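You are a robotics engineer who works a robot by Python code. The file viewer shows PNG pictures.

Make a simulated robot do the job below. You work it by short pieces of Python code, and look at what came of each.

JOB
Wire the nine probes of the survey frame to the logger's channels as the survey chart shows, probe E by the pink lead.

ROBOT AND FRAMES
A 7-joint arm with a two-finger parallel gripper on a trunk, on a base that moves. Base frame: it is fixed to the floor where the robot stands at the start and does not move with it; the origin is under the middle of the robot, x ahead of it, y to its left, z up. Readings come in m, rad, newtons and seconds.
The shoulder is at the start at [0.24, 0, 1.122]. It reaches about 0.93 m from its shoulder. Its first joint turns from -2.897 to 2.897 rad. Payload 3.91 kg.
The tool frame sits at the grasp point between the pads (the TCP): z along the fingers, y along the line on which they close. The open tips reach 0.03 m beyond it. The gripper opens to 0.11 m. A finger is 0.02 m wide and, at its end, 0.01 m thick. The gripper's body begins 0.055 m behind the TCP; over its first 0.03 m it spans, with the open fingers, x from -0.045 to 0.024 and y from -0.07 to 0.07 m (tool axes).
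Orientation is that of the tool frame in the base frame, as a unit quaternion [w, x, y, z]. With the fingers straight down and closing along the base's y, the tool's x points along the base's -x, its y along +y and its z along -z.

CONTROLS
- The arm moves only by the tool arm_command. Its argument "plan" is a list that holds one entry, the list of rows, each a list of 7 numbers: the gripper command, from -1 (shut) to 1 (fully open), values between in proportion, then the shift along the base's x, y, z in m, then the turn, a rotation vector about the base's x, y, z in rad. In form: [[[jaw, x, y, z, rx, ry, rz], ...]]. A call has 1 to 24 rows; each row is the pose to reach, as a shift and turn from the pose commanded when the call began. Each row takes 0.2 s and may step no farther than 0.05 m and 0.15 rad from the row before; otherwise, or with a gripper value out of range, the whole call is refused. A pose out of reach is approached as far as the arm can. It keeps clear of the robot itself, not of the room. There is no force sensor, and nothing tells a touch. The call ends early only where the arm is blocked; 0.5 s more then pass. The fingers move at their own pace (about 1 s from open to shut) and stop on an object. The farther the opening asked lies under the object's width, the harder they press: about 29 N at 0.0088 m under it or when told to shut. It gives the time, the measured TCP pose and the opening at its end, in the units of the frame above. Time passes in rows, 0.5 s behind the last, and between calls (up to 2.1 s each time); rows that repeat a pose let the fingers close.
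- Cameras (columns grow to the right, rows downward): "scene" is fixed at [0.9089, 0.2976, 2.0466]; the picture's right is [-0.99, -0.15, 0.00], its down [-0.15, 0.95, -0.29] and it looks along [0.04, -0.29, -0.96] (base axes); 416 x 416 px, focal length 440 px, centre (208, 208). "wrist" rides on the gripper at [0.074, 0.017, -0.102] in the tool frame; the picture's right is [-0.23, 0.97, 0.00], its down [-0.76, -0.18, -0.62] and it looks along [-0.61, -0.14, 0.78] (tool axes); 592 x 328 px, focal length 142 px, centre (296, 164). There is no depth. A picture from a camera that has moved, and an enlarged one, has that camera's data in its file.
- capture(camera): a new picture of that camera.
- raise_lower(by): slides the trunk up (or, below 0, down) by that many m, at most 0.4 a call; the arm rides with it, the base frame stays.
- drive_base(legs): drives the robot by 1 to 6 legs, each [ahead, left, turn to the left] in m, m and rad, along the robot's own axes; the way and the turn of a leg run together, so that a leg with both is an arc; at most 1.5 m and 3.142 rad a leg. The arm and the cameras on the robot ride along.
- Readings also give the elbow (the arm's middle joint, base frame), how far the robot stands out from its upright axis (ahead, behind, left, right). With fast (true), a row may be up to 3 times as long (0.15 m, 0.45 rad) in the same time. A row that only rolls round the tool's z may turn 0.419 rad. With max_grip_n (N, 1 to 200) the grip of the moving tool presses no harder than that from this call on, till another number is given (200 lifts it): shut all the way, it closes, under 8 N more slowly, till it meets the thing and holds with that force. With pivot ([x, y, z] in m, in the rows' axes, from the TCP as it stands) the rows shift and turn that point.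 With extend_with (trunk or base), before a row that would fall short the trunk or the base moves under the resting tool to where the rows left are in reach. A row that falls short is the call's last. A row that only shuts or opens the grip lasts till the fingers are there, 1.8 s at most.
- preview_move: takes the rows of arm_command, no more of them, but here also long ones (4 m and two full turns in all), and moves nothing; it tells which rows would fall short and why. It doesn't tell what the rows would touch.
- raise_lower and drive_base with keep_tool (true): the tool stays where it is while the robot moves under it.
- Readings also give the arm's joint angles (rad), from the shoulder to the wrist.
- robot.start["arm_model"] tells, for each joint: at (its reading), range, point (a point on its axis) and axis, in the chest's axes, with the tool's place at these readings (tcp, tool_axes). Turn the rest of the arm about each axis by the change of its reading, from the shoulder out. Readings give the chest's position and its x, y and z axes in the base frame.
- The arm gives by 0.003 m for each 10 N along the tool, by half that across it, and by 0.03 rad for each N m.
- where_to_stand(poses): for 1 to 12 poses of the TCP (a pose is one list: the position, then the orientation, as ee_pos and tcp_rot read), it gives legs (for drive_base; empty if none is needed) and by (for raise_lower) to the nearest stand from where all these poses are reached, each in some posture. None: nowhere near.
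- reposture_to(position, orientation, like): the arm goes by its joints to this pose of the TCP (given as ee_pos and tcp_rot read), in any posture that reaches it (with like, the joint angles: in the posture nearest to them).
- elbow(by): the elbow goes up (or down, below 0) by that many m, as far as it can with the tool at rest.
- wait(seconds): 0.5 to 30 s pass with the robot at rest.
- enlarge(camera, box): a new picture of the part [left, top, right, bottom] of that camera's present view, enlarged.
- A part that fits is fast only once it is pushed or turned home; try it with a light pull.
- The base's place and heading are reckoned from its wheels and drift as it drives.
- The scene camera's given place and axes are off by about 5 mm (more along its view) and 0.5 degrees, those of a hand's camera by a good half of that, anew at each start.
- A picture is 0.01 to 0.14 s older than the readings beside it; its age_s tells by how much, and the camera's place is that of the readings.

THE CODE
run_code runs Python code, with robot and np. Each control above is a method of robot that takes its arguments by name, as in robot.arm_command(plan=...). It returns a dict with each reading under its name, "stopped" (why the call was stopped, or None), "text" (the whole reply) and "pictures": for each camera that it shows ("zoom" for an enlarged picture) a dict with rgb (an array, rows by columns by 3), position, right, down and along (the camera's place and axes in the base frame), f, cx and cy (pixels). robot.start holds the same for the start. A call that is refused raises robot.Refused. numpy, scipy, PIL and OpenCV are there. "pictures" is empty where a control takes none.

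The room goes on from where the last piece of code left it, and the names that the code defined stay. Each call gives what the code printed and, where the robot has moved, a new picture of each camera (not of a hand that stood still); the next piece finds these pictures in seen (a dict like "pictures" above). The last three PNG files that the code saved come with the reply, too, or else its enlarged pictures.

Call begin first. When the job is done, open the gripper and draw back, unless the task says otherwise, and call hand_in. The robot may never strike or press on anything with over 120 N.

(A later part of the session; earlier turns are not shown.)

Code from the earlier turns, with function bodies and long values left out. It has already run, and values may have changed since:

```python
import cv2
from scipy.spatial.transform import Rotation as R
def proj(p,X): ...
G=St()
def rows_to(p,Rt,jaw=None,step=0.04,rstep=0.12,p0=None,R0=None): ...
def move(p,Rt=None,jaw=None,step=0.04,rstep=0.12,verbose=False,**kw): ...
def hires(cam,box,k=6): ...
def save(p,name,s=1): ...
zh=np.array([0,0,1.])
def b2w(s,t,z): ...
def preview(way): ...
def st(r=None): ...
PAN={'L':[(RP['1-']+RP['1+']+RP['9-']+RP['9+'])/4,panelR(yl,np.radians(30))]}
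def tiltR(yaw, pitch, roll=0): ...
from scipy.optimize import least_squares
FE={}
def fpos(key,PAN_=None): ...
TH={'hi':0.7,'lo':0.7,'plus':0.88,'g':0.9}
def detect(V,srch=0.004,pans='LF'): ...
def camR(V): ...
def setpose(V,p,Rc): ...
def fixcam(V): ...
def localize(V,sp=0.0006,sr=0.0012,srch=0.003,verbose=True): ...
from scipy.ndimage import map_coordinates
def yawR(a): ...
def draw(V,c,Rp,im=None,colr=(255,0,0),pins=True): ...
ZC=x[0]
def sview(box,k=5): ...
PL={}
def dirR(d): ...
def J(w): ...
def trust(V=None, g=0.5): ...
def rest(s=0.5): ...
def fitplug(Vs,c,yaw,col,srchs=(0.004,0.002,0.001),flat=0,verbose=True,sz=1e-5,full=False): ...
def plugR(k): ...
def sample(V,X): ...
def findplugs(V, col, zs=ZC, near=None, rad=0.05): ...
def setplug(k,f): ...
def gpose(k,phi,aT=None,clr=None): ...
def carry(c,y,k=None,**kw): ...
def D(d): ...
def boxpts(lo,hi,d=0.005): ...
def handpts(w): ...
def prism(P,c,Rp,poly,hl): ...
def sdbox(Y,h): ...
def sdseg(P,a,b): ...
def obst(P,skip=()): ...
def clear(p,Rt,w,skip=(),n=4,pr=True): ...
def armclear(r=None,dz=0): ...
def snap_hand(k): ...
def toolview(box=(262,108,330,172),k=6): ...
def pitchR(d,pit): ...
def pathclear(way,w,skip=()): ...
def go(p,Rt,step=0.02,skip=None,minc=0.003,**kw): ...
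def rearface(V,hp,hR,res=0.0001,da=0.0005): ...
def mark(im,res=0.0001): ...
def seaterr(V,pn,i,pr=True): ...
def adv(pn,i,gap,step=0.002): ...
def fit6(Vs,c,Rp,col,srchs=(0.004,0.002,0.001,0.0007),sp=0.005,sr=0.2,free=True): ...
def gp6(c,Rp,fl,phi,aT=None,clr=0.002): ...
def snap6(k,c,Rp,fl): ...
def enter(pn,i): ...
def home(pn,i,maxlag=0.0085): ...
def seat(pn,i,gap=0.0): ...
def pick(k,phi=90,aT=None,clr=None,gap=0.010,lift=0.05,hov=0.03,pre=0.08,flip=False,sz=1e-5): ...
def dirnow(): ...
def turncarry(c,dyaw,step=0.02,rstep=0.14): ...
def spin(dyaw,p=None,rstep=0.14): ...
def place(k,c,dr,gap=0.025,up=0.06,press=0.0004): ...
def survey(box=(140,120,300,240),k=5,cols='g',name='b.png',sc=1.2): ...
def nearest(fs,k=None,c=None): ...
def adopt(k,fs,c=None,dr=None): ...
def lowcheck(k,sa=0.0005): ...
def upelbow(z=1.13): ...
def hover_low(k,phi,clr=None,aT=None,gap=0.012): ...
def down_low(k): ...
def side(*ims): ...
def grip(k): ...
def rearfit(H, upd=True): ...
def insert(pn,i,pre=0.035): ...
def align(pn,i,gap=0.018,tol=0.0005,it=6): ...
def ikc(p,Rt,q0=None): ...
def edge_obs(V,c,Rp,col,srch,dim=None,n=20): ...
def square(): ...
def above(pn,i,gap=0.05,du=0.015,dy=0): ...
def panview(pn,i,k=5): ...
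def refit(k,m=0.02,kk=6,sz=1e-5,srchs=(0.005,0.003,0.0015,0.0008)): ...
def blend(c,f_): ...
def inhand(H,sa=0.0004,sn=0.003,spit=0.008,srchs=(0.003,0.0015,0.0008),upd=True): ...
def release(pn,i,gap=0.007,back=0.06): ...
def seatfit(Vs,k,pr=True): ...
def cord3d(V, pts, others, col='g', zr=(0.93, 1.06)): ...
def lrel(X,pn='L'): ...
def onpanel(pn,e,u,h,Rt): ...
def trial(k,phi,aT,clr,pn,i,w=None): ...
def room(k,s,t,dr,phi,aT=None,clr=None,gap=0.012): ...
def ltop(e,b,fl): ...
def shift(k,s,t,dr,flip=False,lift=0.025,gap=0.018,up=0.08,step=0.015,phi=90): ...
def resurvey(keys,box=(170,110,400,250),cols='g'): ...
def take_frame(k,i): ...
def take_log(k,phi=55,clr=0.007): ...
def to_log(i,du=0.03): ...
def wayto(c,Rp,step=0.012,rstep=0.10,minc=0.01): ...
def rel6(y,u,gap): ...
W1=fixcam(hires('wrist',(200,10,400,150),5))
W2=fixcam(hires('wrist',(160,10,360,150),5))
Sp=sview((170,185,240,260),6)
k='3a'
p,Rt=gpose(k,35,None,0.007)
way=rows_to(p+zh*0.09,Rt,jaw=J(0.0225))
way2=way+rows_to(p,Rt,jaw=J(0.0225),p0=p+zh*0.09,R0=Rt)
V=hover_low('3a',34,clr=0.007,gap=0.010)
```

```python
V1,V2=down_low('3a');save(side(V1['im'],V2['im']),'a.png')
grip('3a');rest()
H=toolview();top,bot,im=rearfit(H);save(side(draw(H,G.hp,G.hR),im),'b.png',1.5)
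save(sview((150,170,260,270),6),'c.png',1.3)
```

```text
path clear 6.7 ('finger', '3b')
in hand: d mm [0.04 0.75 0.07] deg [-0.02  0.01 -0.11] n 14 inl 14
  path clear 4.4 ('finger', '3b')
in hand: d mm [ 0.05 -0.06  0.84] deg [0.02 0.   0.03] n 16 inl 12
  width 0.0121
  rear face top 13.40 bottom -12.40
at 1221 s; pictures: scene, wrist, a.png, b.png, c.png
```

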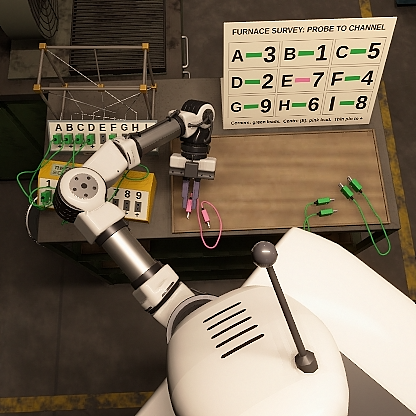

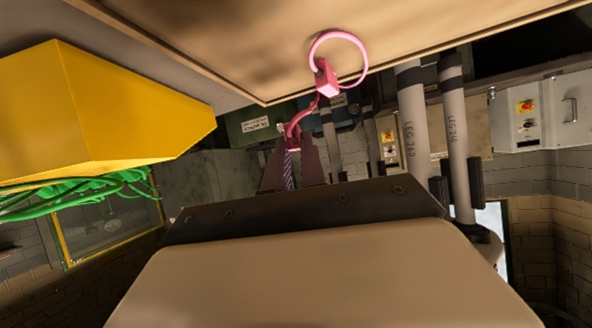

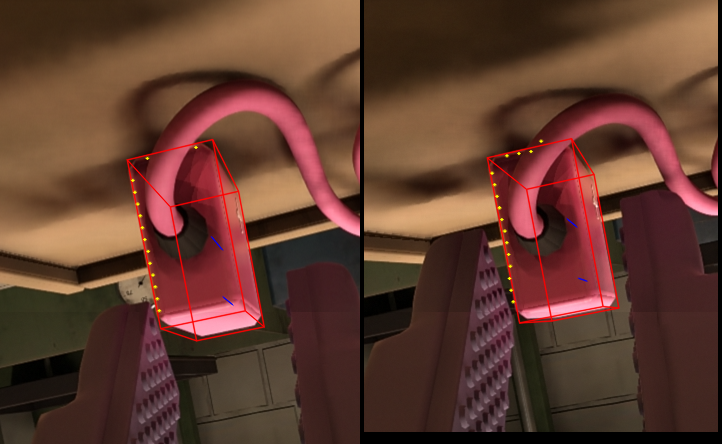

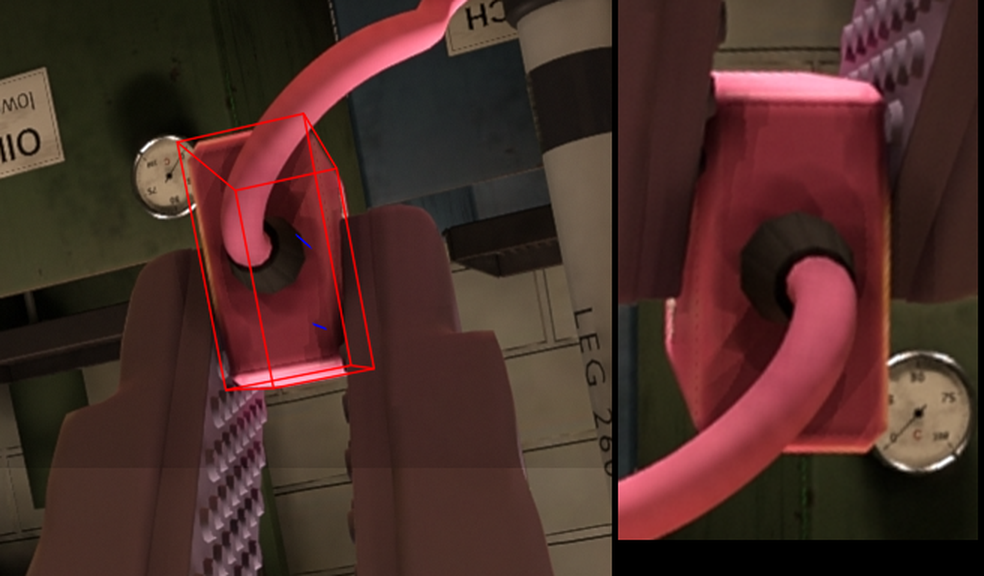

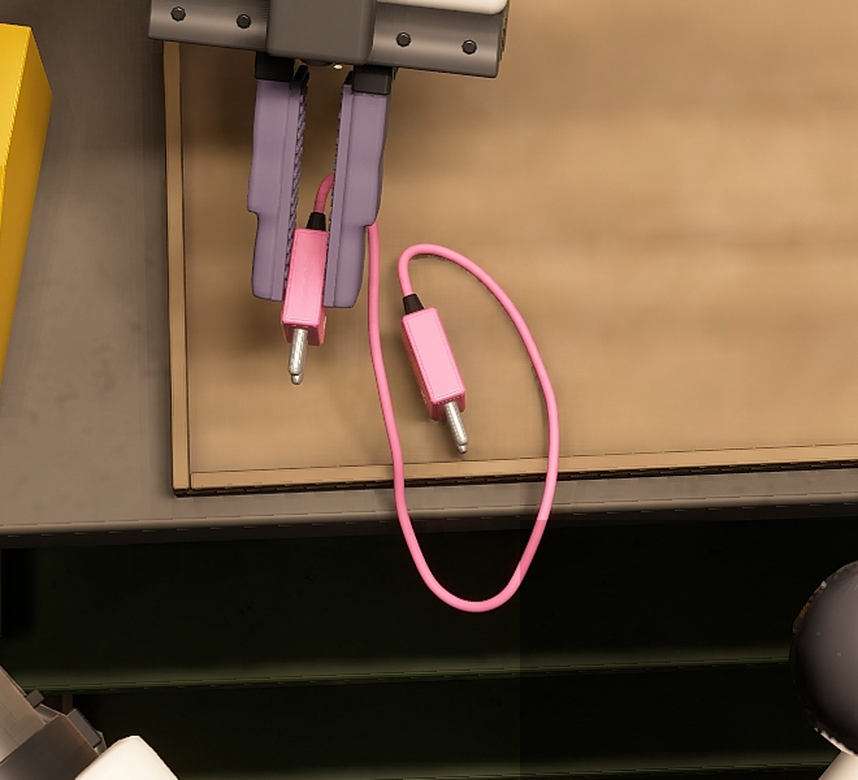

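```python
G.hp=G.hp+G.hR.apply([0,0,0.0003]);k='3a'
Pn=lambda dr,pit=60: yawR(D(dr))*R.from_rotvec([0,np.radians(pit),0])
wayto(b2w(0.56,0.13,1.04),Pn(172,55),step=0.008,rstep=0.08);rest()
a=sview((130,130,260,270),4)
turncarry(b2w(0.585,0.17,1.06),95,step=0.008,rstep=0.1);rest()
b=sview((130,130,260,270),4)
save(side(a['rgb'],b['rgb']),'a.png',1.2);save(hires('wrist',(150,0,450,200),3),'b.png')
```

```text
path clear 40.2 ('finger', '3b')
  dir now -93 q [-0.377, 1.869, 1.422, 1.981, -1.916, -1.569, 0.801]
at 1229 s; pictures: scene, wrist, a.png, b.png
```

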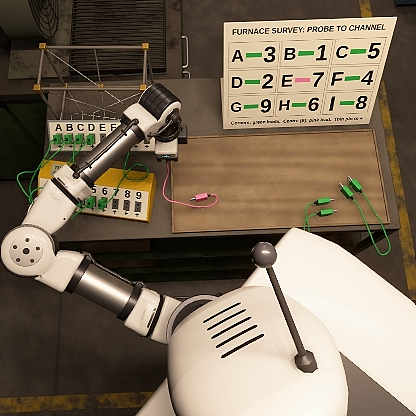

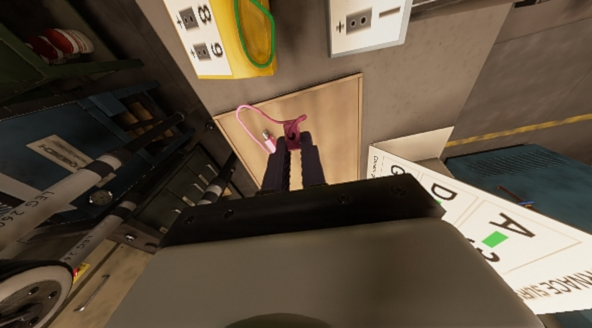

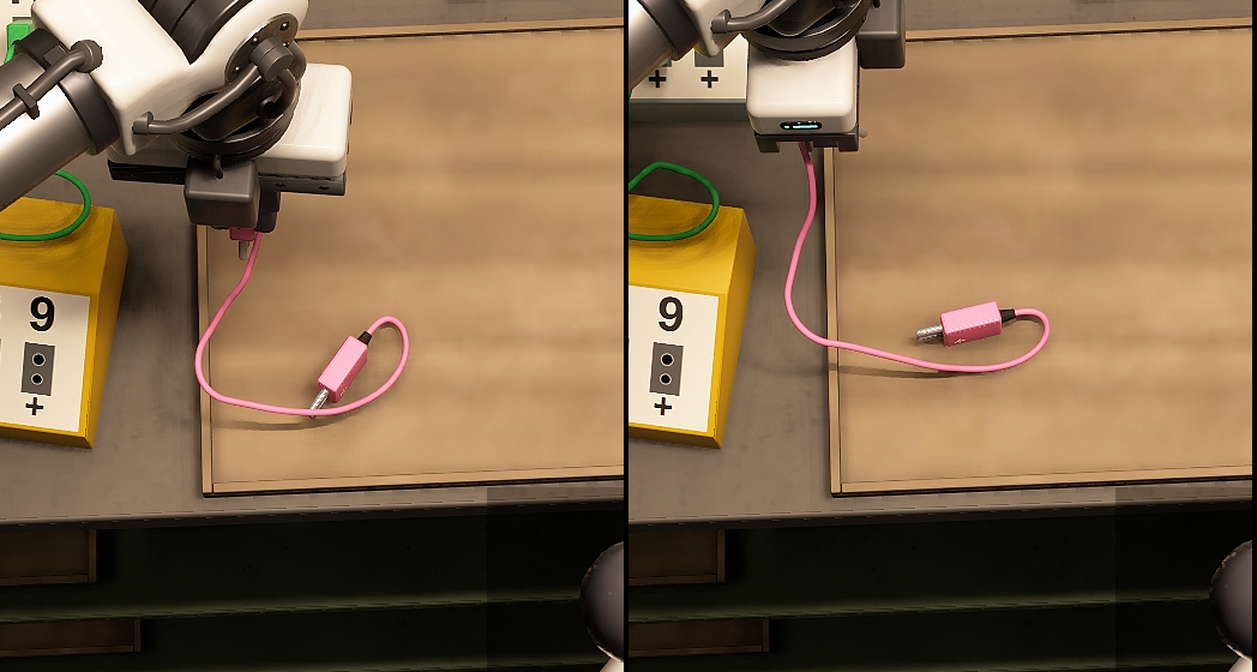

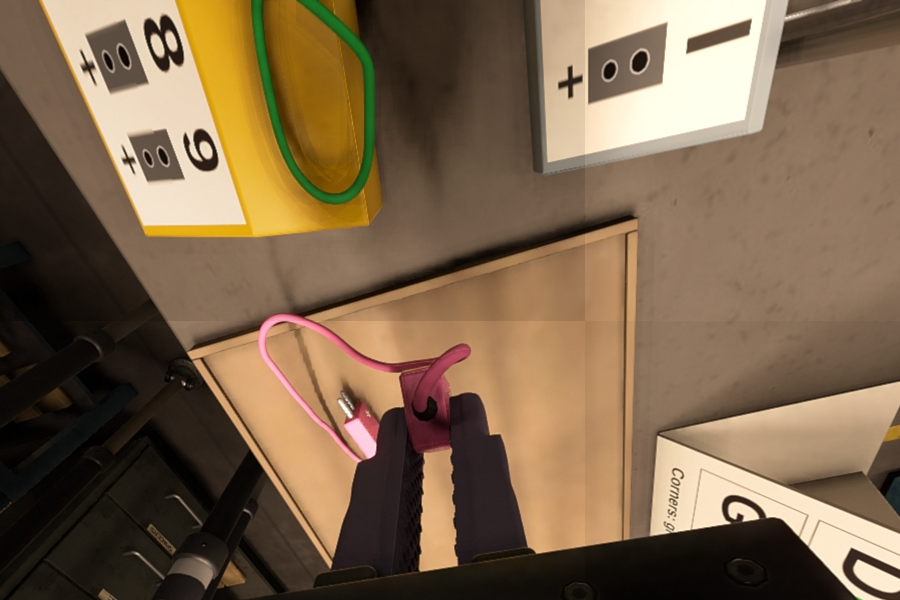

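```python
turncarry(b2w(0.62,0.20,1.055),90,step=0.008,rstep=0.1);rest()
a=sview((110,120,250,250),4)
c,Rs=seat('F',4,0.075)
wayto(b2w(0.70,0.222,1.045),Rs,step=0.006);rest()
b=sview((110,120,250,250),4)
save(side(a['rgb'],b['rgb']),'a.png',1.2);save(hires('wrist',(130,0,430,200),3),'b.png')
```

```text
dir now -3 q [-0.37, 1.906, 1.501, 1.85, -1.899, -1.532, -0.637]
  path clear 50.2 ('body', 'frame')
at 1237 s; pictures: scene, wrist, a.png, b.png
```

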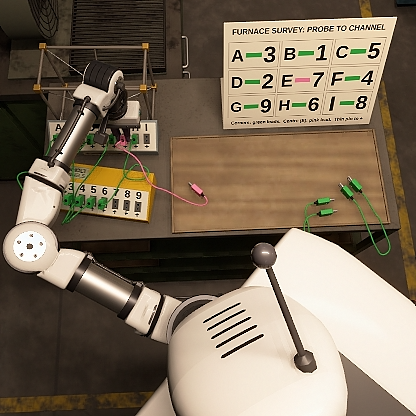

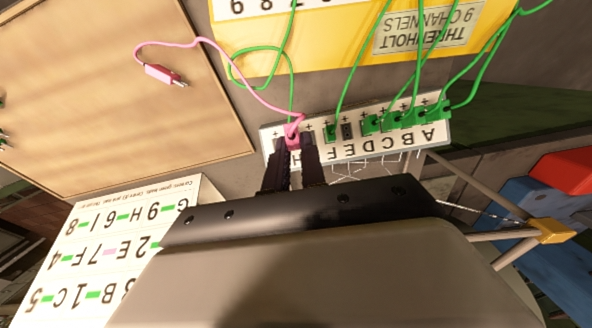

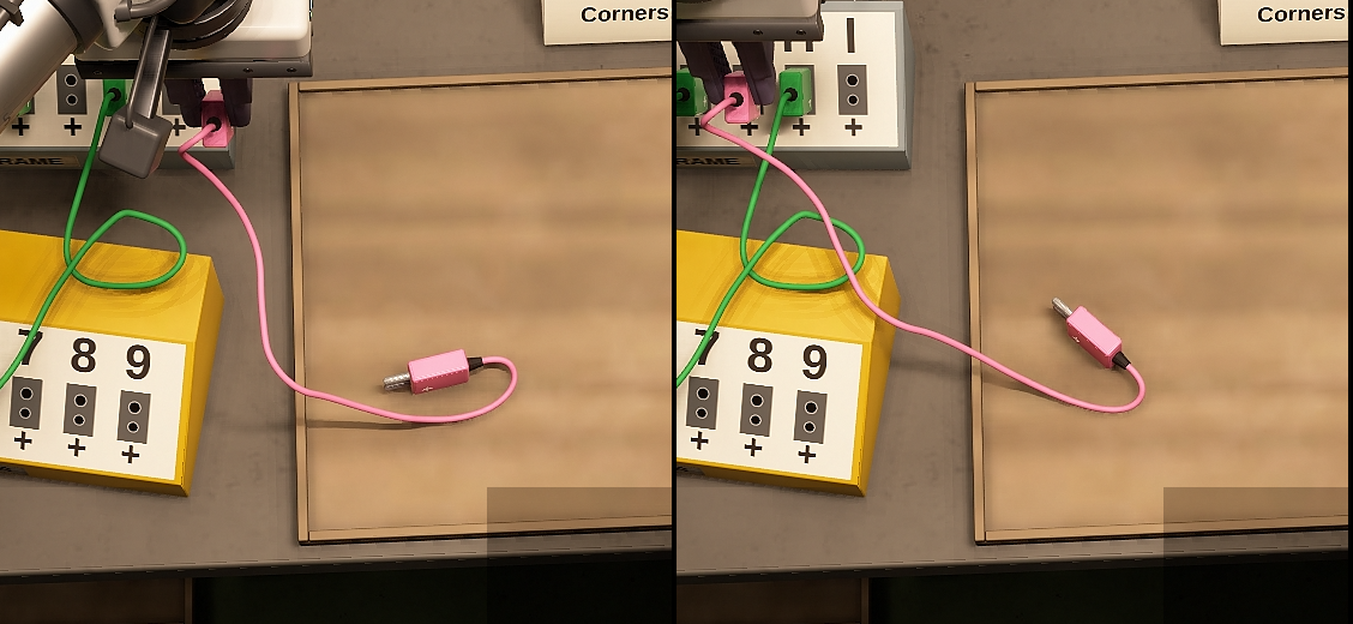

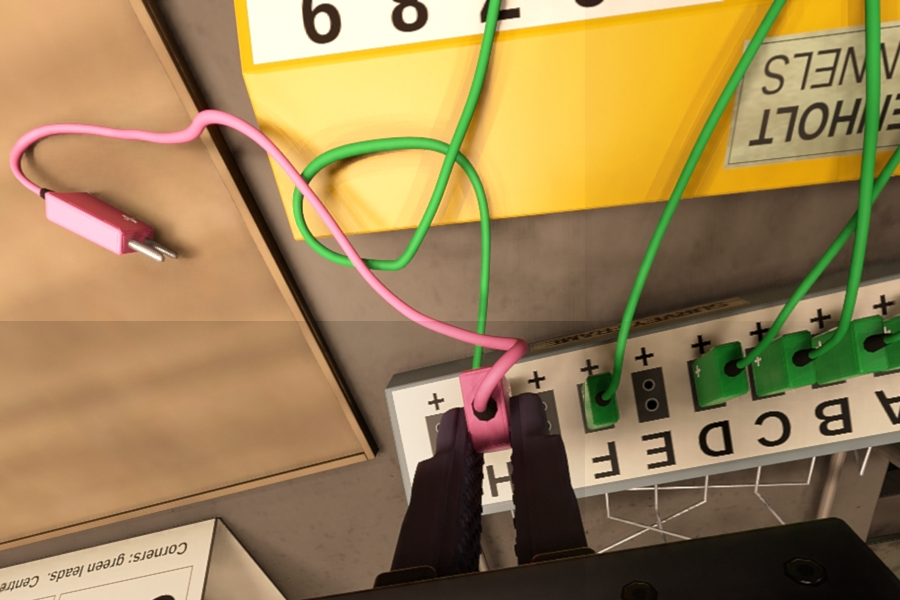

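```python
wayto(b2w(0.76,0.236,1.035),Rs,step=0.004)
wayto(seat('F',4,0.06)[0],Rs,step=0.004);rest()
save(sview((70,120,240,240),6),'a.png');save(hires('wrist',(130,0,430,200),4),'b.png')
H=toolview();top,bot,im=rearfit(H);save(side(draw(H,G.hp,G.hR),im),'c.png',1.5)
```

```text
path clear 38.8 ('finger', '5b')
  path clear 24.6 ('finger', '4a')
  rear face top 12.20 bottom -12.20
at 1243 s; pictures: scene, wrist, a.png, b.png, c.png
```

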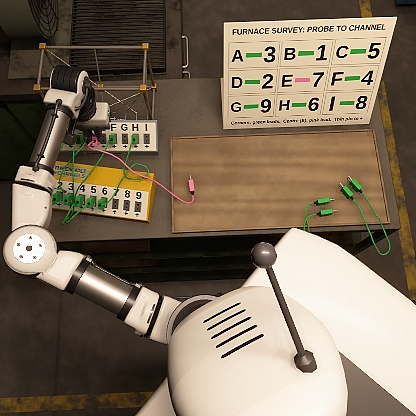

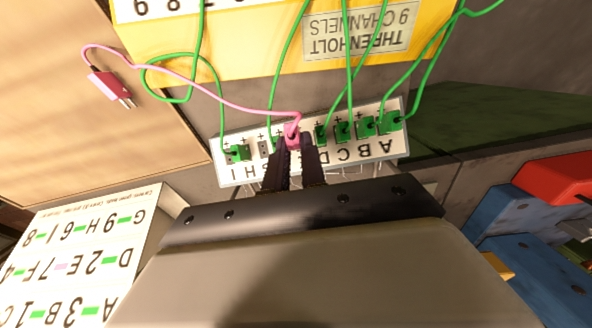

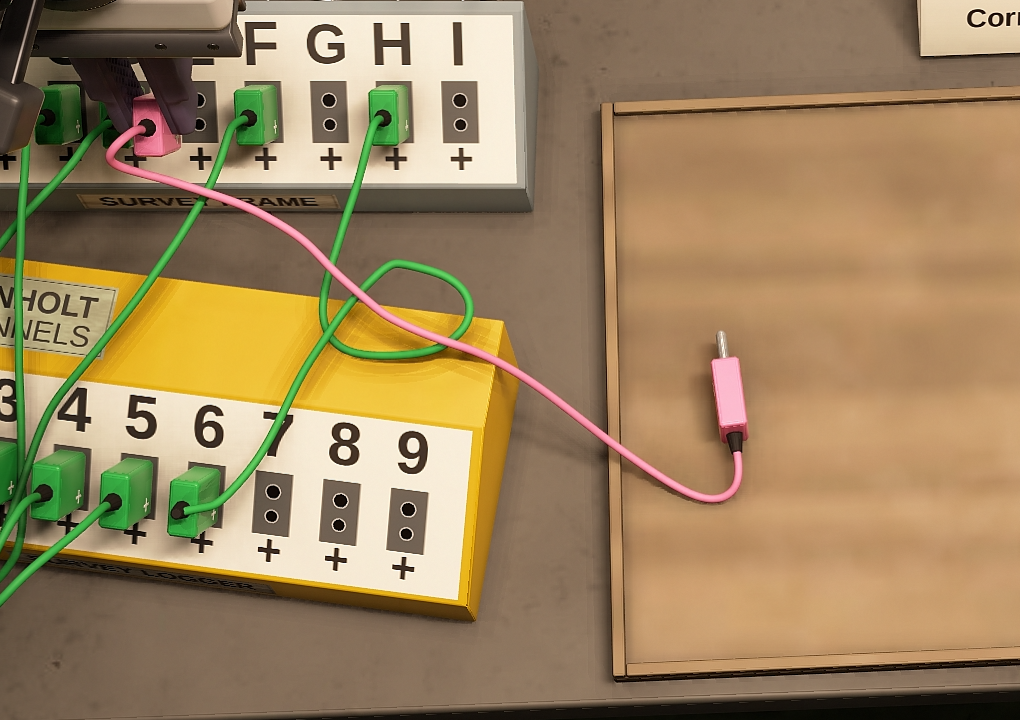

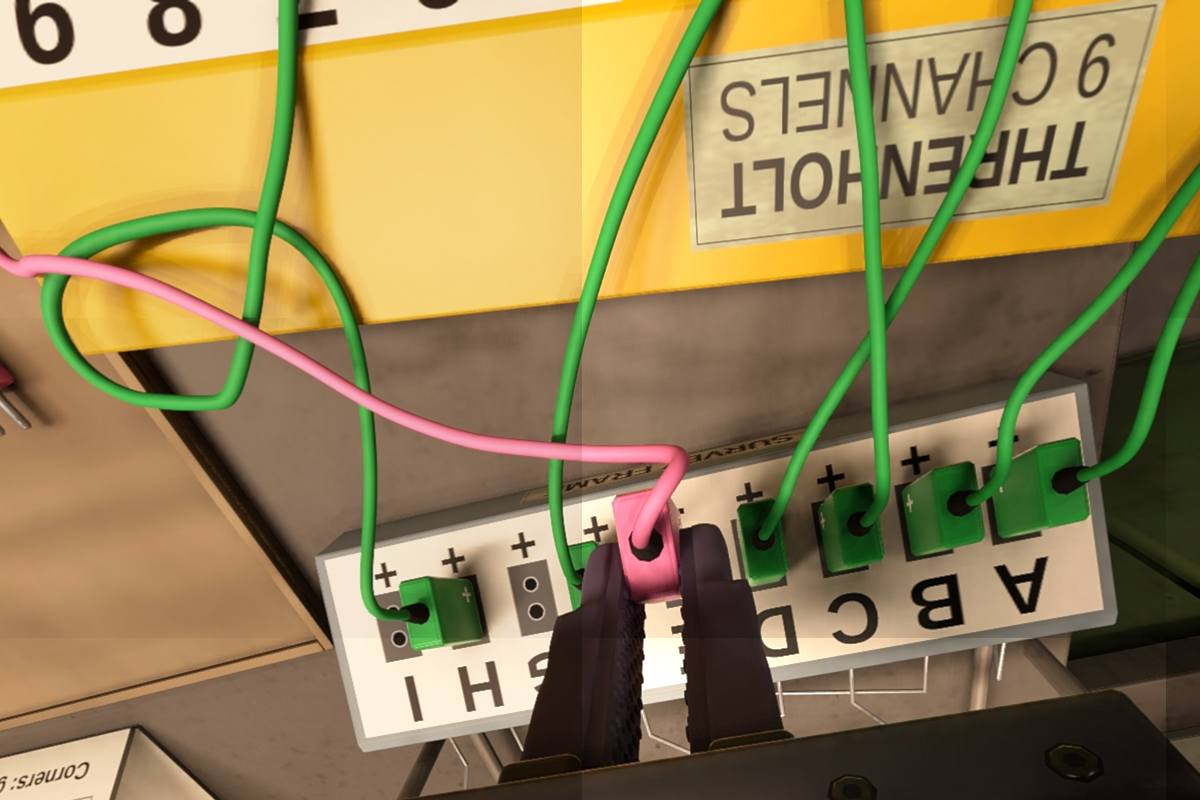

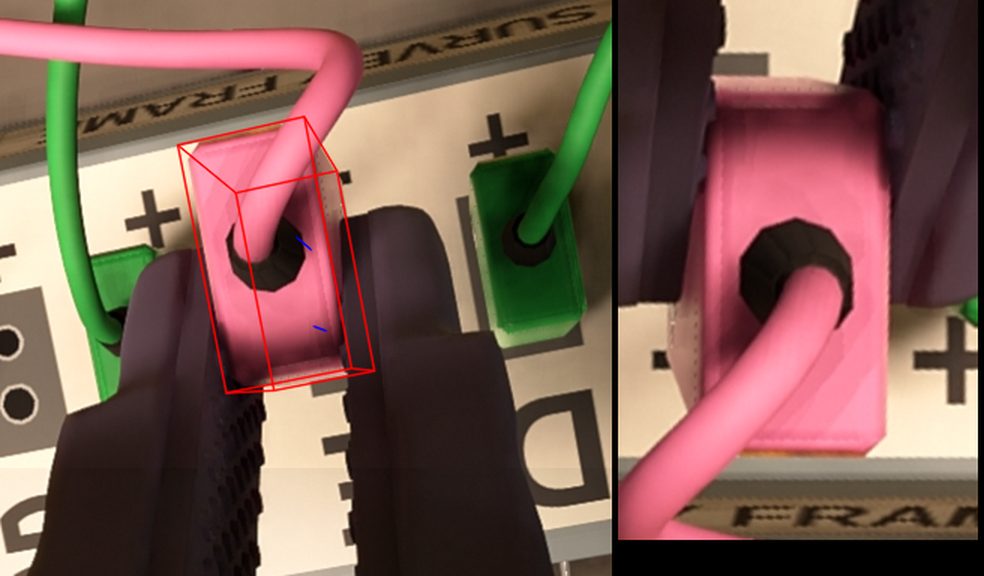

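```python
print(insert('F',4))
save(sview((70,120,240,240),6),'a.png')
```

```text
clear [(4.8, 'finger', 'fpanel'), (6.7, 'finger', '5b'), (6.7, 'finger', '4a')]
  path clear 10.2 ('finger', '4a')
  gap 35.19 tip y 0.30 u 0.55 rot [-0.03 -0.01  0.1 ] true-cmd [-0.2   0.23  0.54] n 8
  gap 17.93 tip y -1.03 u 0.68 rot [-0.01 -0.07  0.11] true-cmd [ 0.04 -1.12  0.61] n 7
  gap 18.05 tip y -0.01 u 0.60 rot [-0.03 -0.07  0.06] true-cmd [-0.07 -0.06  0.54] n 7
  gap 18.07 tip y 0.00 u 0.56 rot [-0.03 -0.07  0.07] true-cmd [-0.1  -0.04  0.5 ] n 7
  gap 18.35 tip y 0.96 u -0.35 rot [-0.04 -0.01  0.1 ] true-cmd [-0.36  0.89 -0.36] n 7
  gap 18.25 tip y 0.99 u -0.07 rot [-0.03 -0.01  0.1 ] true-cmd [-0.25  0.91 -0.08] n 7
  gap 17.71 tip y -0.13 u 0.69 rot [-0.   -0.05  0.04] true-cmd [ 0.27 -0.17  0.64] n 7
 cmd 14.0  gap 15.05 tip y -0.04 u -0.63 rot [-0.02 -0.09  0.08] true-cmd [-1.08 -0.11 -0.7 ] n 6
 cmd 11.5  gap 12.84 tip y -0.05 u -0.32 rot [-0.21  0.12 -0.18] true-cmd [-1.3   0.19 -0.22] n 7
 cmd 9.0  gap 10.87 tip y -0.02 u -0.29 rot [-0.26  0.34 -0.29] true-cmd [-1.75  0.33  0.  ] n 6
 cmd 6.0  gap 8.31 tip y -0.01 u -0.29 rot [-0.28  0.34 -0.32] true-cmd [-2.19  0.38  0.  ] n 6
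 cmd 3.0  gap 7.05 tip y -0.06 u -0.29 rot [-0.29  0.45 -0.23] true-cmd [-3.89  0.25  0.11] n 6
 cmd 0.0  gap 6.10 tip y -0.06 u -0.31 rot [-0.27  0.49 -0.1 ] true-cmd [-5.92  0.13  0.12] n 7
 cmd -3.0  gap 1.88 tip y -0.07 u -0.30 rot [-0.27  0.43 -0.21] true-cmd [-4.72  0.22  0.08] n 7
 cmd -4.5  gap 1.88 tip y -0.05 u -0.30 rot [-0.26  0.42 -0.19] true-cmd [-6.23  0.21  0.07] n 7
 cmd -6.0  gap 1.87 tip y -0.06 u -0.31 rot [-0.28  0.46 -0.18] true-cmd [-7.71  0.19  0.1 ] n 7
 cmd -7.5  gap 1.88 tip y -0.06 u -0.33 rot [-0.29  0.58 -0.19] true-cmd [-9.17  0.21  0.19] n 6
  lag limit
 cmd 3.4  gap 1.90 tip y -0.08 u -0.27 rot [-0.26  0.06 -0.26] true-cmd [ 1.5   0.24 -0.22] n 6
  home at 1.88, holds: True
 cmd -2.1  gap 1.92 tip y -0.05 u -0.30 rot [-0.28  0.38 -0.35] true-cmd [-3.9   0.36  0.03] n 6
(np.float64(0.0018827715303934526), np.True_)
at 1256 s; pictures: scene, wrist, c.png, a.png
```

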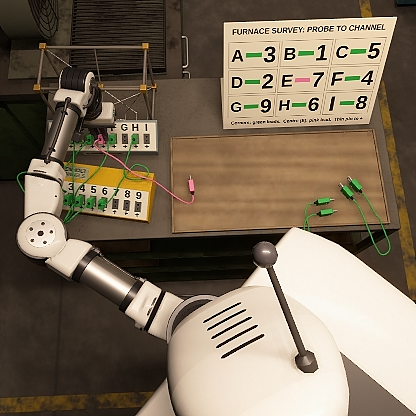

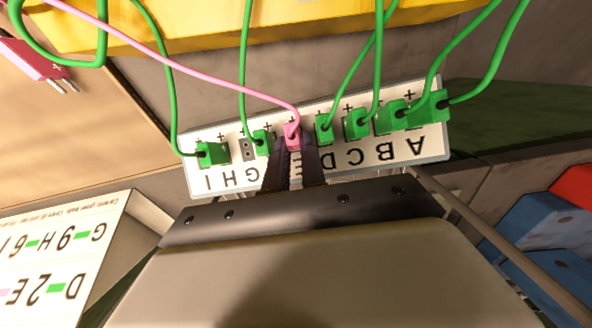

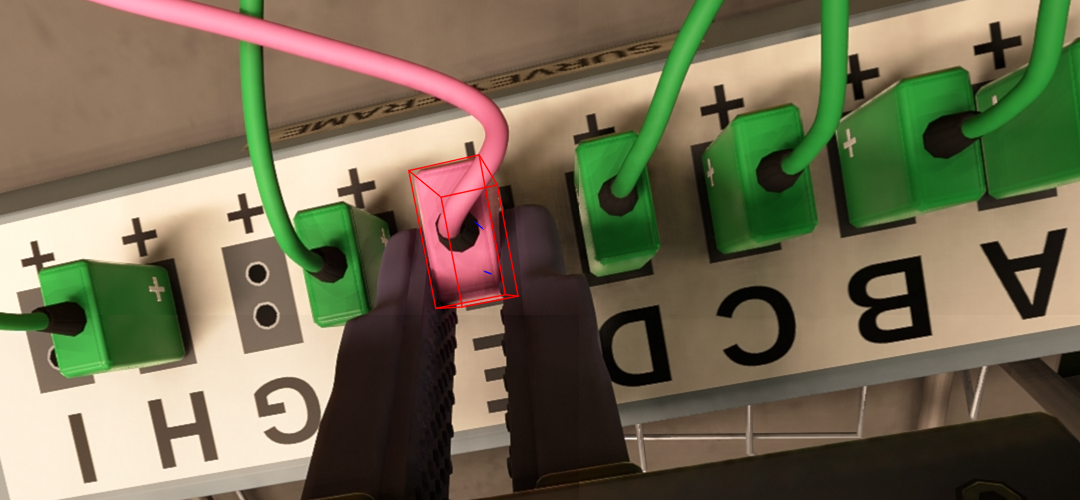

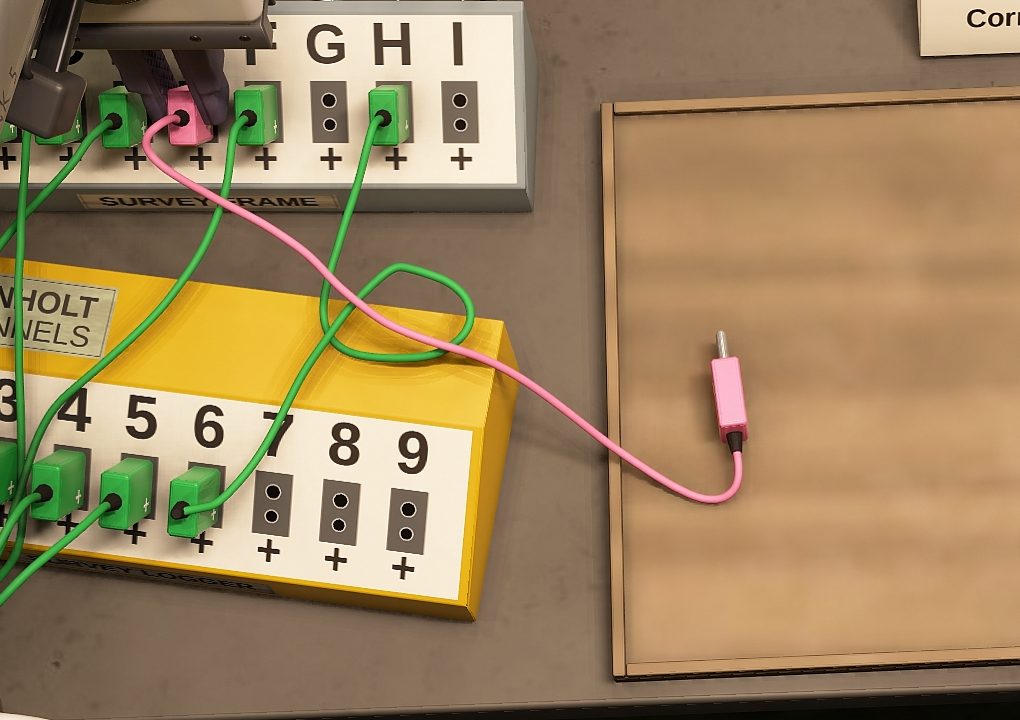

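```python
release('F',4,gap=0.006,back=0.06)
go(b2w(0.76,0.19,1.10),tiltR(0,0),step=0.02,skip=());move(b2w(0.66,0.19,1.10),tiltR(0,0),step=0.03);rest();trust()
V=fixcam(hires('wrist',(280,90,470,185),6));print(localize(V,sp=0.001,sr=0.001,verbose=False))
for kk in('3a','5b','4a','6b'): seatfit([V],kk)
save(V['im'],'a.png')
fs=survey((150,140,260,240),6,cols='p');adopt('3b',fs,b2w(0.54,0.13,ZC),5)
for phi,clr in((55,0.007),(60,0.008),(65,0.008)):
    p,Rt=gpose('3b',phi,None,clr);print(phi,end='');clear(p,Rt,0.0245,('3b',));ikc(p,Rt);ikc(p+zh*0.09,Rt);trial('3b',phi,None,clr,'L',6)
```

```text
path clear 3.9 ('finger', '4a')
  path clear 15.9 ('finger', '4a')
  path clear 37.6 ('finger', '3a')
13
3a ('F', 4) gap -0.40 [ 0.03 -0.3   0.03] n 41 sd 0.55
5b ('F', 5) gap -1.09 [ 0.07 -0.15  0.08] n 53 sd 0.88
4a ('F', 3) gap -0.47 [ 0.01 -0.93  0.25] n 42 sd 0.49
6b ('F', 7) gap -0.31 [-0.02 -0.07 -0.01] n 6 sd 2.54
  found [0.5382 0.1325 0.9251] dir 5 flat 0 inl 61 iou 0.79 [132. 236.]
3b [0.5382 0.1325 0.9251] 5 0
55  clear [(7.1, 'finger', 'tray'), (12.8, 'finger', 'bench'), (27.7, 'finger', 'rim'), (60.6, 'cam', 'rim')]
   ik [-0.49  1.67  1.79  2.57 -0.82 -1.3  -1.53] 0.0097 [ 0.86 -0.13  1.19]
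   ik [-0.55  1.91  1.49  2.57 -1.19 -1.21 -1.49] 0.0107 [ 0.84 -0.15  1.29]
3b 55 L 7  clear [(3.6, 'finger', '6a'), (4.6, 'finger', 'logger'), (28.3, 'finger', '8b'), (49.9, 'body', 'logger')]
   ik [-0.55  1.82  1.72  1.88 -1.89 -1.77 -0.29] 0.0001 [ 0.86 -0.15  1.25]
60  clear [(8.1, 'finger', 'tray'), (13.8, 'finger', 'bench'), (27.9, 'finger', 'rim'), (61.8, 'body', 'logger')]
   ik [-0.47  1.72  1.75  2.54 -0.97 -1.26 -1.49] 0.0 [ 0.85 -0.12  1.21]
   ik [-0.54  1.93  1.48  2.53 -1.32 -1.2  -1.42] 0.0 [ 0.84 -0.15  1.3 ]
3b 60 L 7  clear [(3.6, 'finger', '6a'), (4.6, 'finger', 'logger'), (28.7, 'finger', '8b'), (43.3, 'body', 'logger')]
   ik [-0.49  1.82  1.76  1.82 -1.92 -1.83 -0.29] 0.0001 [ 0.85 -0.13  1.25]
65  clear [(8.1, 'finger', 'tray'), (13.8, 'finger', 'bench'), (28.0, 'finger', 'rim'), (61.1, 'body', 'logger')]
   ik [-0.44  1.75  1.73  2.49 -1.11 -1.24 -1.44] 0.0 [ 0.85 -0.12  1.23]
   ik [-0.52  1.95  1.47  2.47 -1.45 -1.21 -1.35] 0.0 [ 0.84 -0.14  1.3 ]
3b 65 L 7  clear [(3.6, 'finger', '6a'), (4.6, 'finger', 'logger'), (28.9, 'finger', '8b'), (35.8, 'body', 'logger')]
   ik [-0.44  1.82  1.8   1.77 -1.94 -1.89 -0.28] 0.0001 [ 0.84 -0.11  1.25]
at 1262 s; pictures: scene, wrist, a.png, b.png
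```

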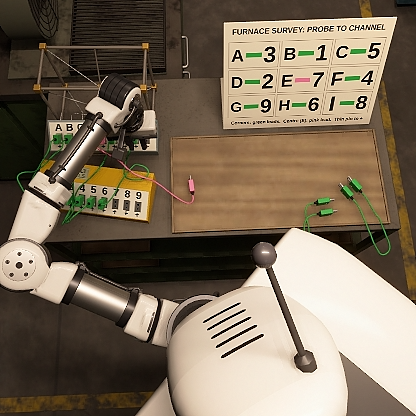

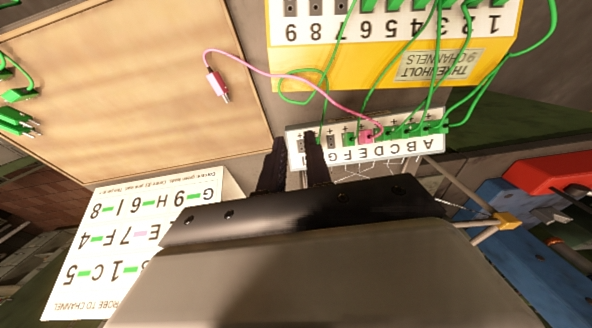

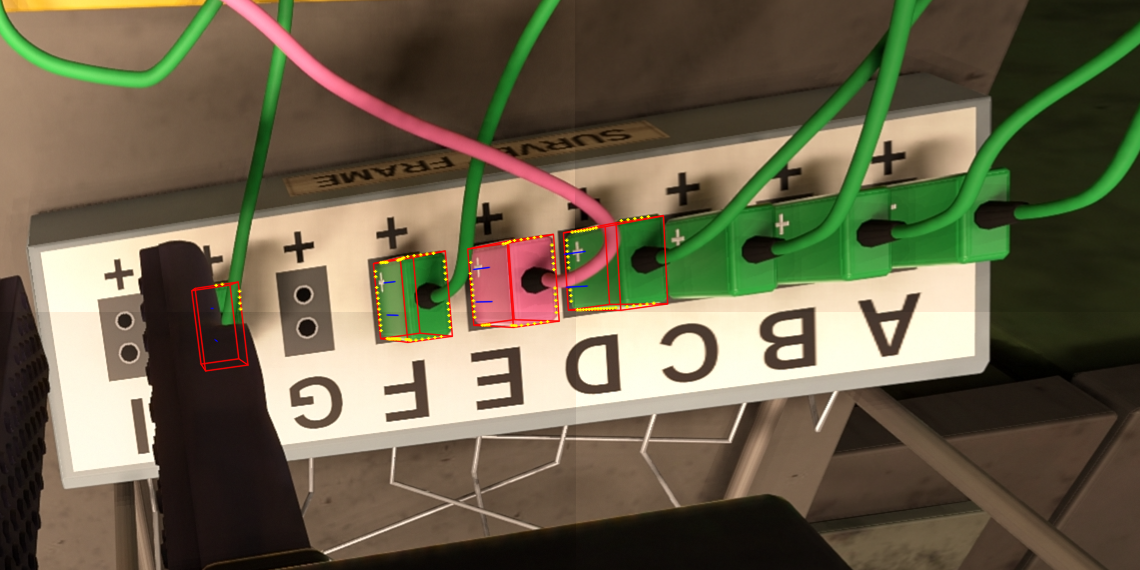

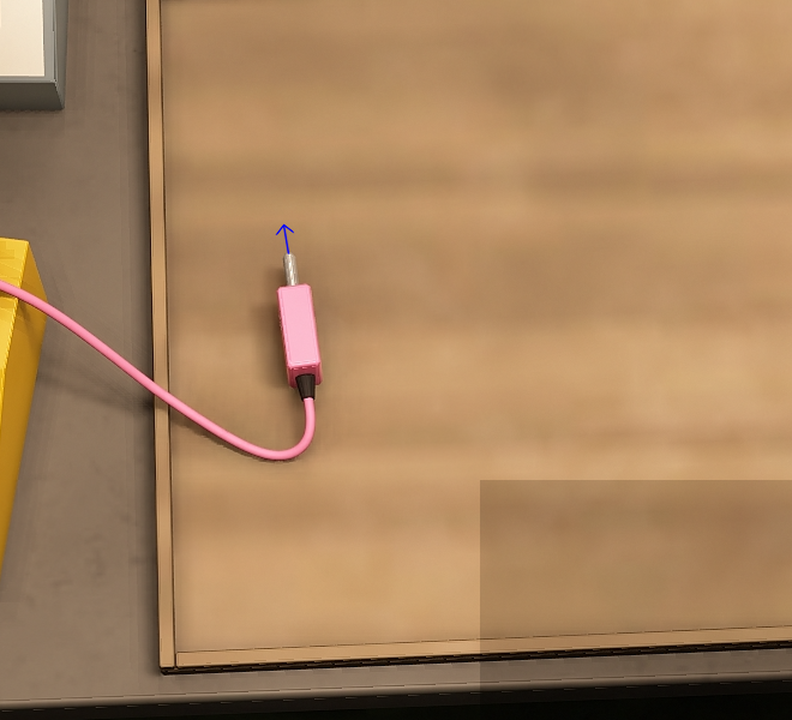

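```python
print(TH)
def pl3(pn,x,u): c,Rp=PAN[pn];return c+np.multiply.outer(x,Rp[:,0])+np.multiply.outer(u,Rp[:,1])
def rect(V,pn,res=0.0004):
    xs=np.arange(-0.16,0.16,res);us=np.arange(0.055,-0.045,-res);XX,UU=np.meshgrid(xs,us);uv=proj(V,pl3(pn,XX.ravel(),UU.ravel())).reshape(*XX.shape,2).astype(np.float32)
    return cv2.remap(V['rgb'],uv[...,0],uv[...,1],cv2.INTER_LINEAR)
VF=V
save(np.vstack([rect(W1,'L'),rect(W2,'L'),rect(VF,'F')]),'a.png',1.5)
```

```text
{'hi': 0.7, 'lo': 0.7, 'plus': 0.88, 'g': 0.9}
at 1262 s; pictures: a.png
```

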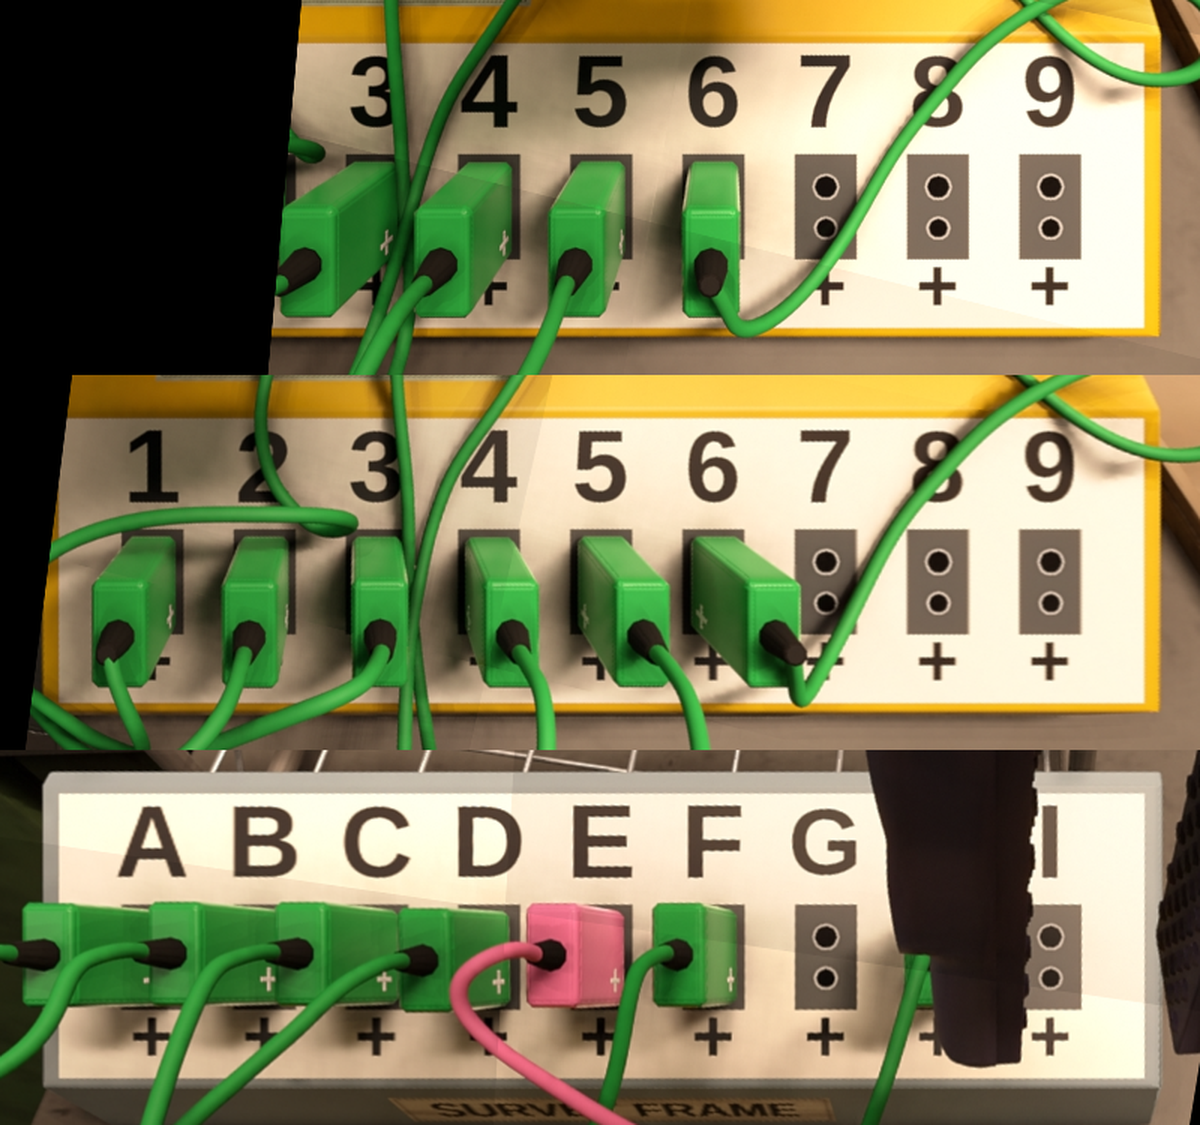

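```python
LN={'bot':(1,-0.0325,-1,np.arange(-0.05,0.141,0.005)),'top':(1,0.0435,1,np.arange(-0.05,0.141,0.005)),'right':(0,0.145,1,np.arange(-0.028,0.041,0.004))}
def lineobs(V,srch=0.002):
    out=[];rgb=V['rgb'].astype(np.float32);h,w=rgb.shape[:2];d=np.arange(-srch-0.001,srch+0.00101,0.0001)
    for nm,(ax,val,sg,ts) in LN.items():
        for t in ts:
            P=pl3('L',np.full_like(d,t),val+sg*d) if ax else pl3('L',val+sg*d,np.full_like(d,t))
            if ((P-V['position'])@V['along']).min()<0.03: continue
            uv=proj(V,P)
            if uv.min()<1 or uv[:,0].max()>w-2 or uv[:,1].max()>h-2: continue
            pr=np.stack([map_coordinates(rgb[...,j],[uv[:,1]-0.5,uv[:,0]-0.5],order=1) for j in range(3)],1)+1
            br=pr[:,2]/pr[:,0];gr=pr[:,1]/pr[:,0]
            if pr[:,0].min()<70 or gr.max()>1.05 or gr.min()<0.55 or br[:6].min()<0.6: continue
            lo=br.min()
            if lo>0.35: continue
            b=pr[:,2];mid=(b[:6].mean()+b[np.argmin(br)])/2;j=np.argmax(b<mid)
            if j<6 or j>len(d)-6: continue
            off=d[j-1]+0.0001*(b[j-1]-mid)/(b[j-1]-b[j]);X_=pl3('L',t,val+sg*off) if ax else pl3('L',val+sg*off,t)
            out.append((nm,t,proj(V,X_),off*sg))
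    return out
for W in(W1,W2):
    ob=lineobs(W)
    for nm in LN: 
        o=np.array([(x[1],x[3]) for x in ob if x[0]==nm]);print(nm,len(o),np.round(np.median(o[:,1])*1000,2),np.round(o[:,1].std()*1000,2),np.round(np.polyfit(o[:,0],o[:,1],1)*1000,2))
```

```text
bot 24 0.32 0.05 [-0.23  0.35]
top 28 0.36 0.04 [0.44 0.36]
right 17 -0.12 0.02 [-0.56 -0.12]
bot 17 0.27 0.01 [0.1  0.27]
top 29 0.4 0.04 [0.32 0.4 ]
right 17 -0.12 0.02 [-0.95 -0.11]
at 1262 s; pictures: none, as the robot has not moved
```

```python
LN={'bot':(1,-0.0322,-1,LN['bot'][3]),'top':(1,0.04388,1,LN['top'][3]),'right':(0,0.14488,1,LN['right'][3])}
def localize(V,sp=0.0006,sr=0.0012,srch=0.003,verbose=True):
    p0,R0=np.array(V['position']),camR(V);cL,RL=PAN['L']
    for it in range(2):
        det=detect(V,srch if it==0 else 0.0015);lo=lineobs(V,0.0025 if it==0 else 0.0012)
        nl=sum(sum(o[0]==nm for o in lo)>=5 for nm in LN)
        if len(det)+nl<4:
            if verbose: print('localize: too few',len(det),nl)
            return 0
        X=np.array([fpos(k) for k in det]).reshape(-1,3);uv=np.array([m[0] for m in det.values()]).reshape(-1,2)
        luv=np.array([o[2] for o in lo]).reshape(-1,2);ray=np.c_[(luv-[V['cx'],V['cy']])/V['f'],np.ones(len(luv))]
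        ax=np.array([LN[o[0]][0] for o in lo],int);val=np.array([LN[o[0]][1] for o in lo])
        def res(x):
            Rc=R.from_rotvec(x[3:])*R0;pc=p0+x[:3];out=[]
            if len(X): Y=Rc.inv().apply(X-pc);out.append(((Y[:,:2]/Y[:,2:]*V['f']+[V['cx'],V['cy']]-uv)/0.3).ravel())
            if len(lo):
                dr=Rc.apply(ray)@RL;o=(pc-cL)@RL;Q=o+dr*(-o[2]/dr[:,2])[:,None];out.append((Q[np.arange(len(lo)),ax]-val)/0.00025)
            return np.concatenate(out+[x[:3]/sp,x[3:]/sr])
        s=least_squares(res,np.zeros(6),loss='soft_l1',x_scale=1e-3,f_scale=2)
        setpose(V,p0+s.x[:3],R.from_rotvec(s.x[3:])*R0)
    V['det']=det;V['lo']=lo;V['corr']=s.x
    if verbose: print('localize n',len(det),nl,'rms',round(float(np.sqrt(np.mean(s.fun[:-6]**2))*0.3),2),'corr',np.round(s.x*1000,1))
    return len(det)+nl
import copy
for W in(W1,W2): localize(copy.copy(W),sp=0.001,sr=0.001)
def panview(pn,i,k=5):
    w=robot.capture(camera='wrist')['pictures']['wrist'];X=[fpos(q) for q in FE if abs(q[1]-i)<=(7 if q[0]==pn else 4)]
    if pn=='L': X+=list(pl3('L',np.array([0.148,0.148,0.0,0.0]),np.array([-0.036,0.046,-0.036,0.046])))
    X=np.array(X);X=X[(X-w['position'])@w['along']>0.03];uv=proj(w,X);ok=(uv[:,0]>120)&(uv[:,0]<470)&(uv[:,1]>20)&(uv[:,1]<205-(uv[:,0]-186)*0.145);uv=uv[ok]
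    V=fixcam(hires('wrist',[uv[:,0].min()-10,uv[:,1].min()-10,uv[:,0].max()+10,uv[:,1].max()+10],k))
    V['n']=localize(V,sp=0.001,sr=0.001,verbose=False);return V
move(b2w(0.57,0.13,1.09),tiltR(5,0),step=0.03)
take_log('3b',62,0.008);st()
```

```text
localize n 11 3 rms 0.12 corr [ 0.  -0.1  0.   0.4  0.  -0.1]
localize n 13 3 rms 0.12 corr [-0.   0.   0.  -0.2 -0.1  0.1]
  clear [(8.1, 'finger', 'tray'), (13.8, 'finger', 'bench'), (28.0, 'finger', 'rim'), (61.6, 'body', 'logger')]
  path clear 73.4 ('finger', '3b')
  arm clear [(157, 'logger'), (166, 'rim'), (167, '3b')] elbow [ 0.8494 -0.1421  1.2766]
  path clear 38.1 ('finger', 'tray')
in hand: d mm [-0.63 -0.16 -0.27] deg [-0.04  0.   -0.27] n 36 inl 35
  arm clear [(155, 'logger'), (164, '3b'), (164, 'rim')] elbow [ 0.8493 -0.1239  1.2378]
  path clear 18.1 ('finger', 'tray')
in hand: d mm [0.08 0.5  0.05] deg [-0.    0.02 -0.36] n 36 inl 36
  path clear 8.1 ('finger', 'tray')
in hand: d mm [ 0.28 -0.02  0.25] deg [ 0.01  0.02 -0.04] n 36 inl 36
  width 0.0118
  in hand: a 0.07 up 0.79 pitch -0.03 deg, edge bias 0.33 32
tcp b [0.5392 0.119  1.0016] elbow b [ 0.8489 -0.1326  1.2555] q [-0.499, 1.819, 1.587, 2.525, -1.215, -1.248, -1.407] w 0.0118 chest z 1.1665
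at 1274 s; pictures: scene, wrist, a.png, b.png
```

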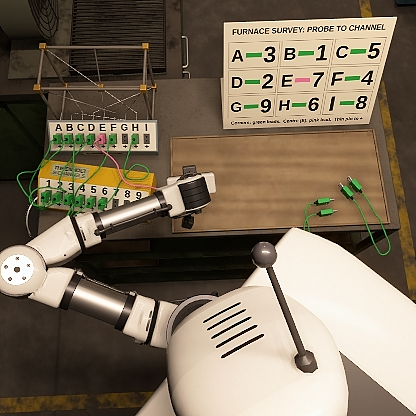

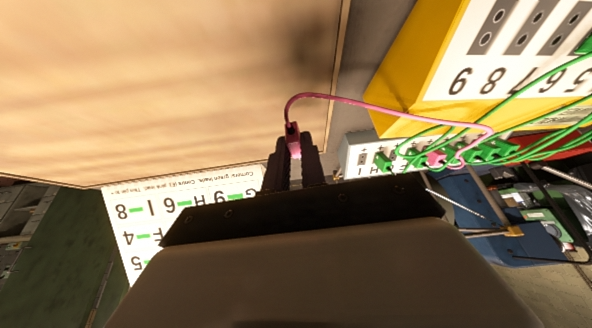

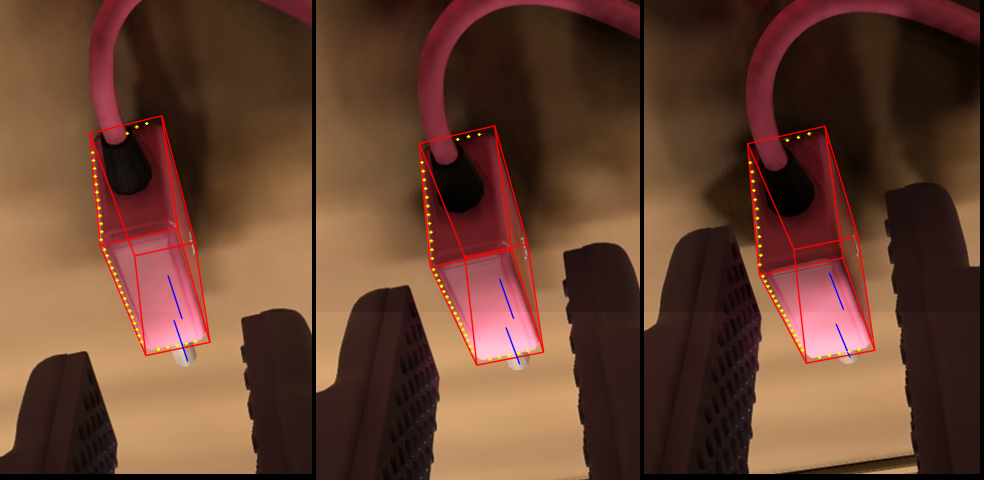

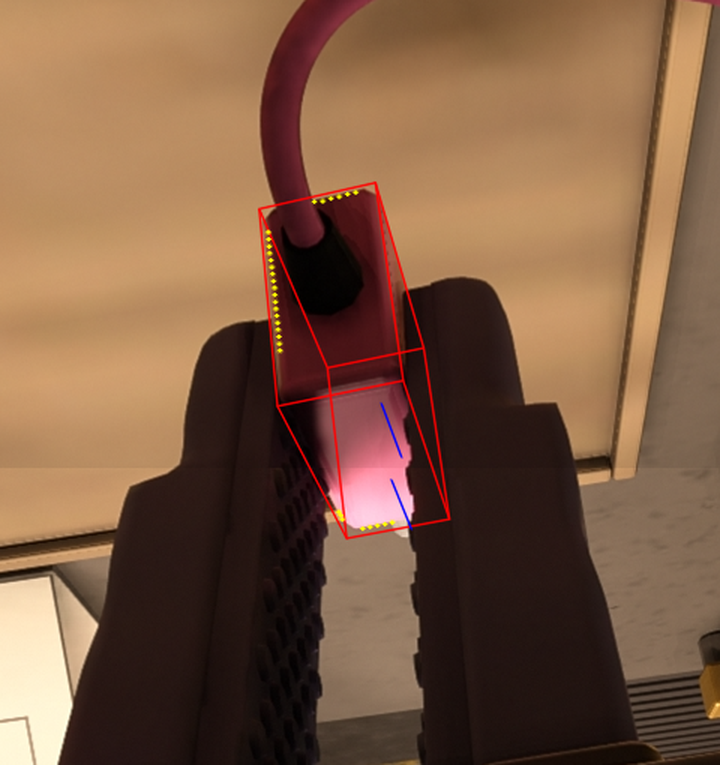

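```python
Rs=seat('L',6)[1];k='3b'
def relL(i,y,u,gap): c,R_=seat('L',i,gap);return c+R_.apply([0,y,u])
wayto(b2w(0.57,0.10,1.04),Pn(-5,30),step=0.012)
wayto(b2w(0.66,0.07,1.06),Rs,step=0.01);rest()
a=sview((40,120,200,250),4)
wayto(relL(6,0,0.015,0.075),Rs,step=0.008);rest()
b=sview((40,120,200,250),4)
save(side(a['rgb'],b['rgb']),'a.png');save(hires('wrist',(170,20,420,200),4),'b.png')
```

```text
path clear 67.5 ('finger', 'tray')
  path clear 71.5 ('finger', 'logger')
  path clear 40.6 ('finger', '6a')
at 1281 s; pictures: scene, wrist, a.png, b.png
```

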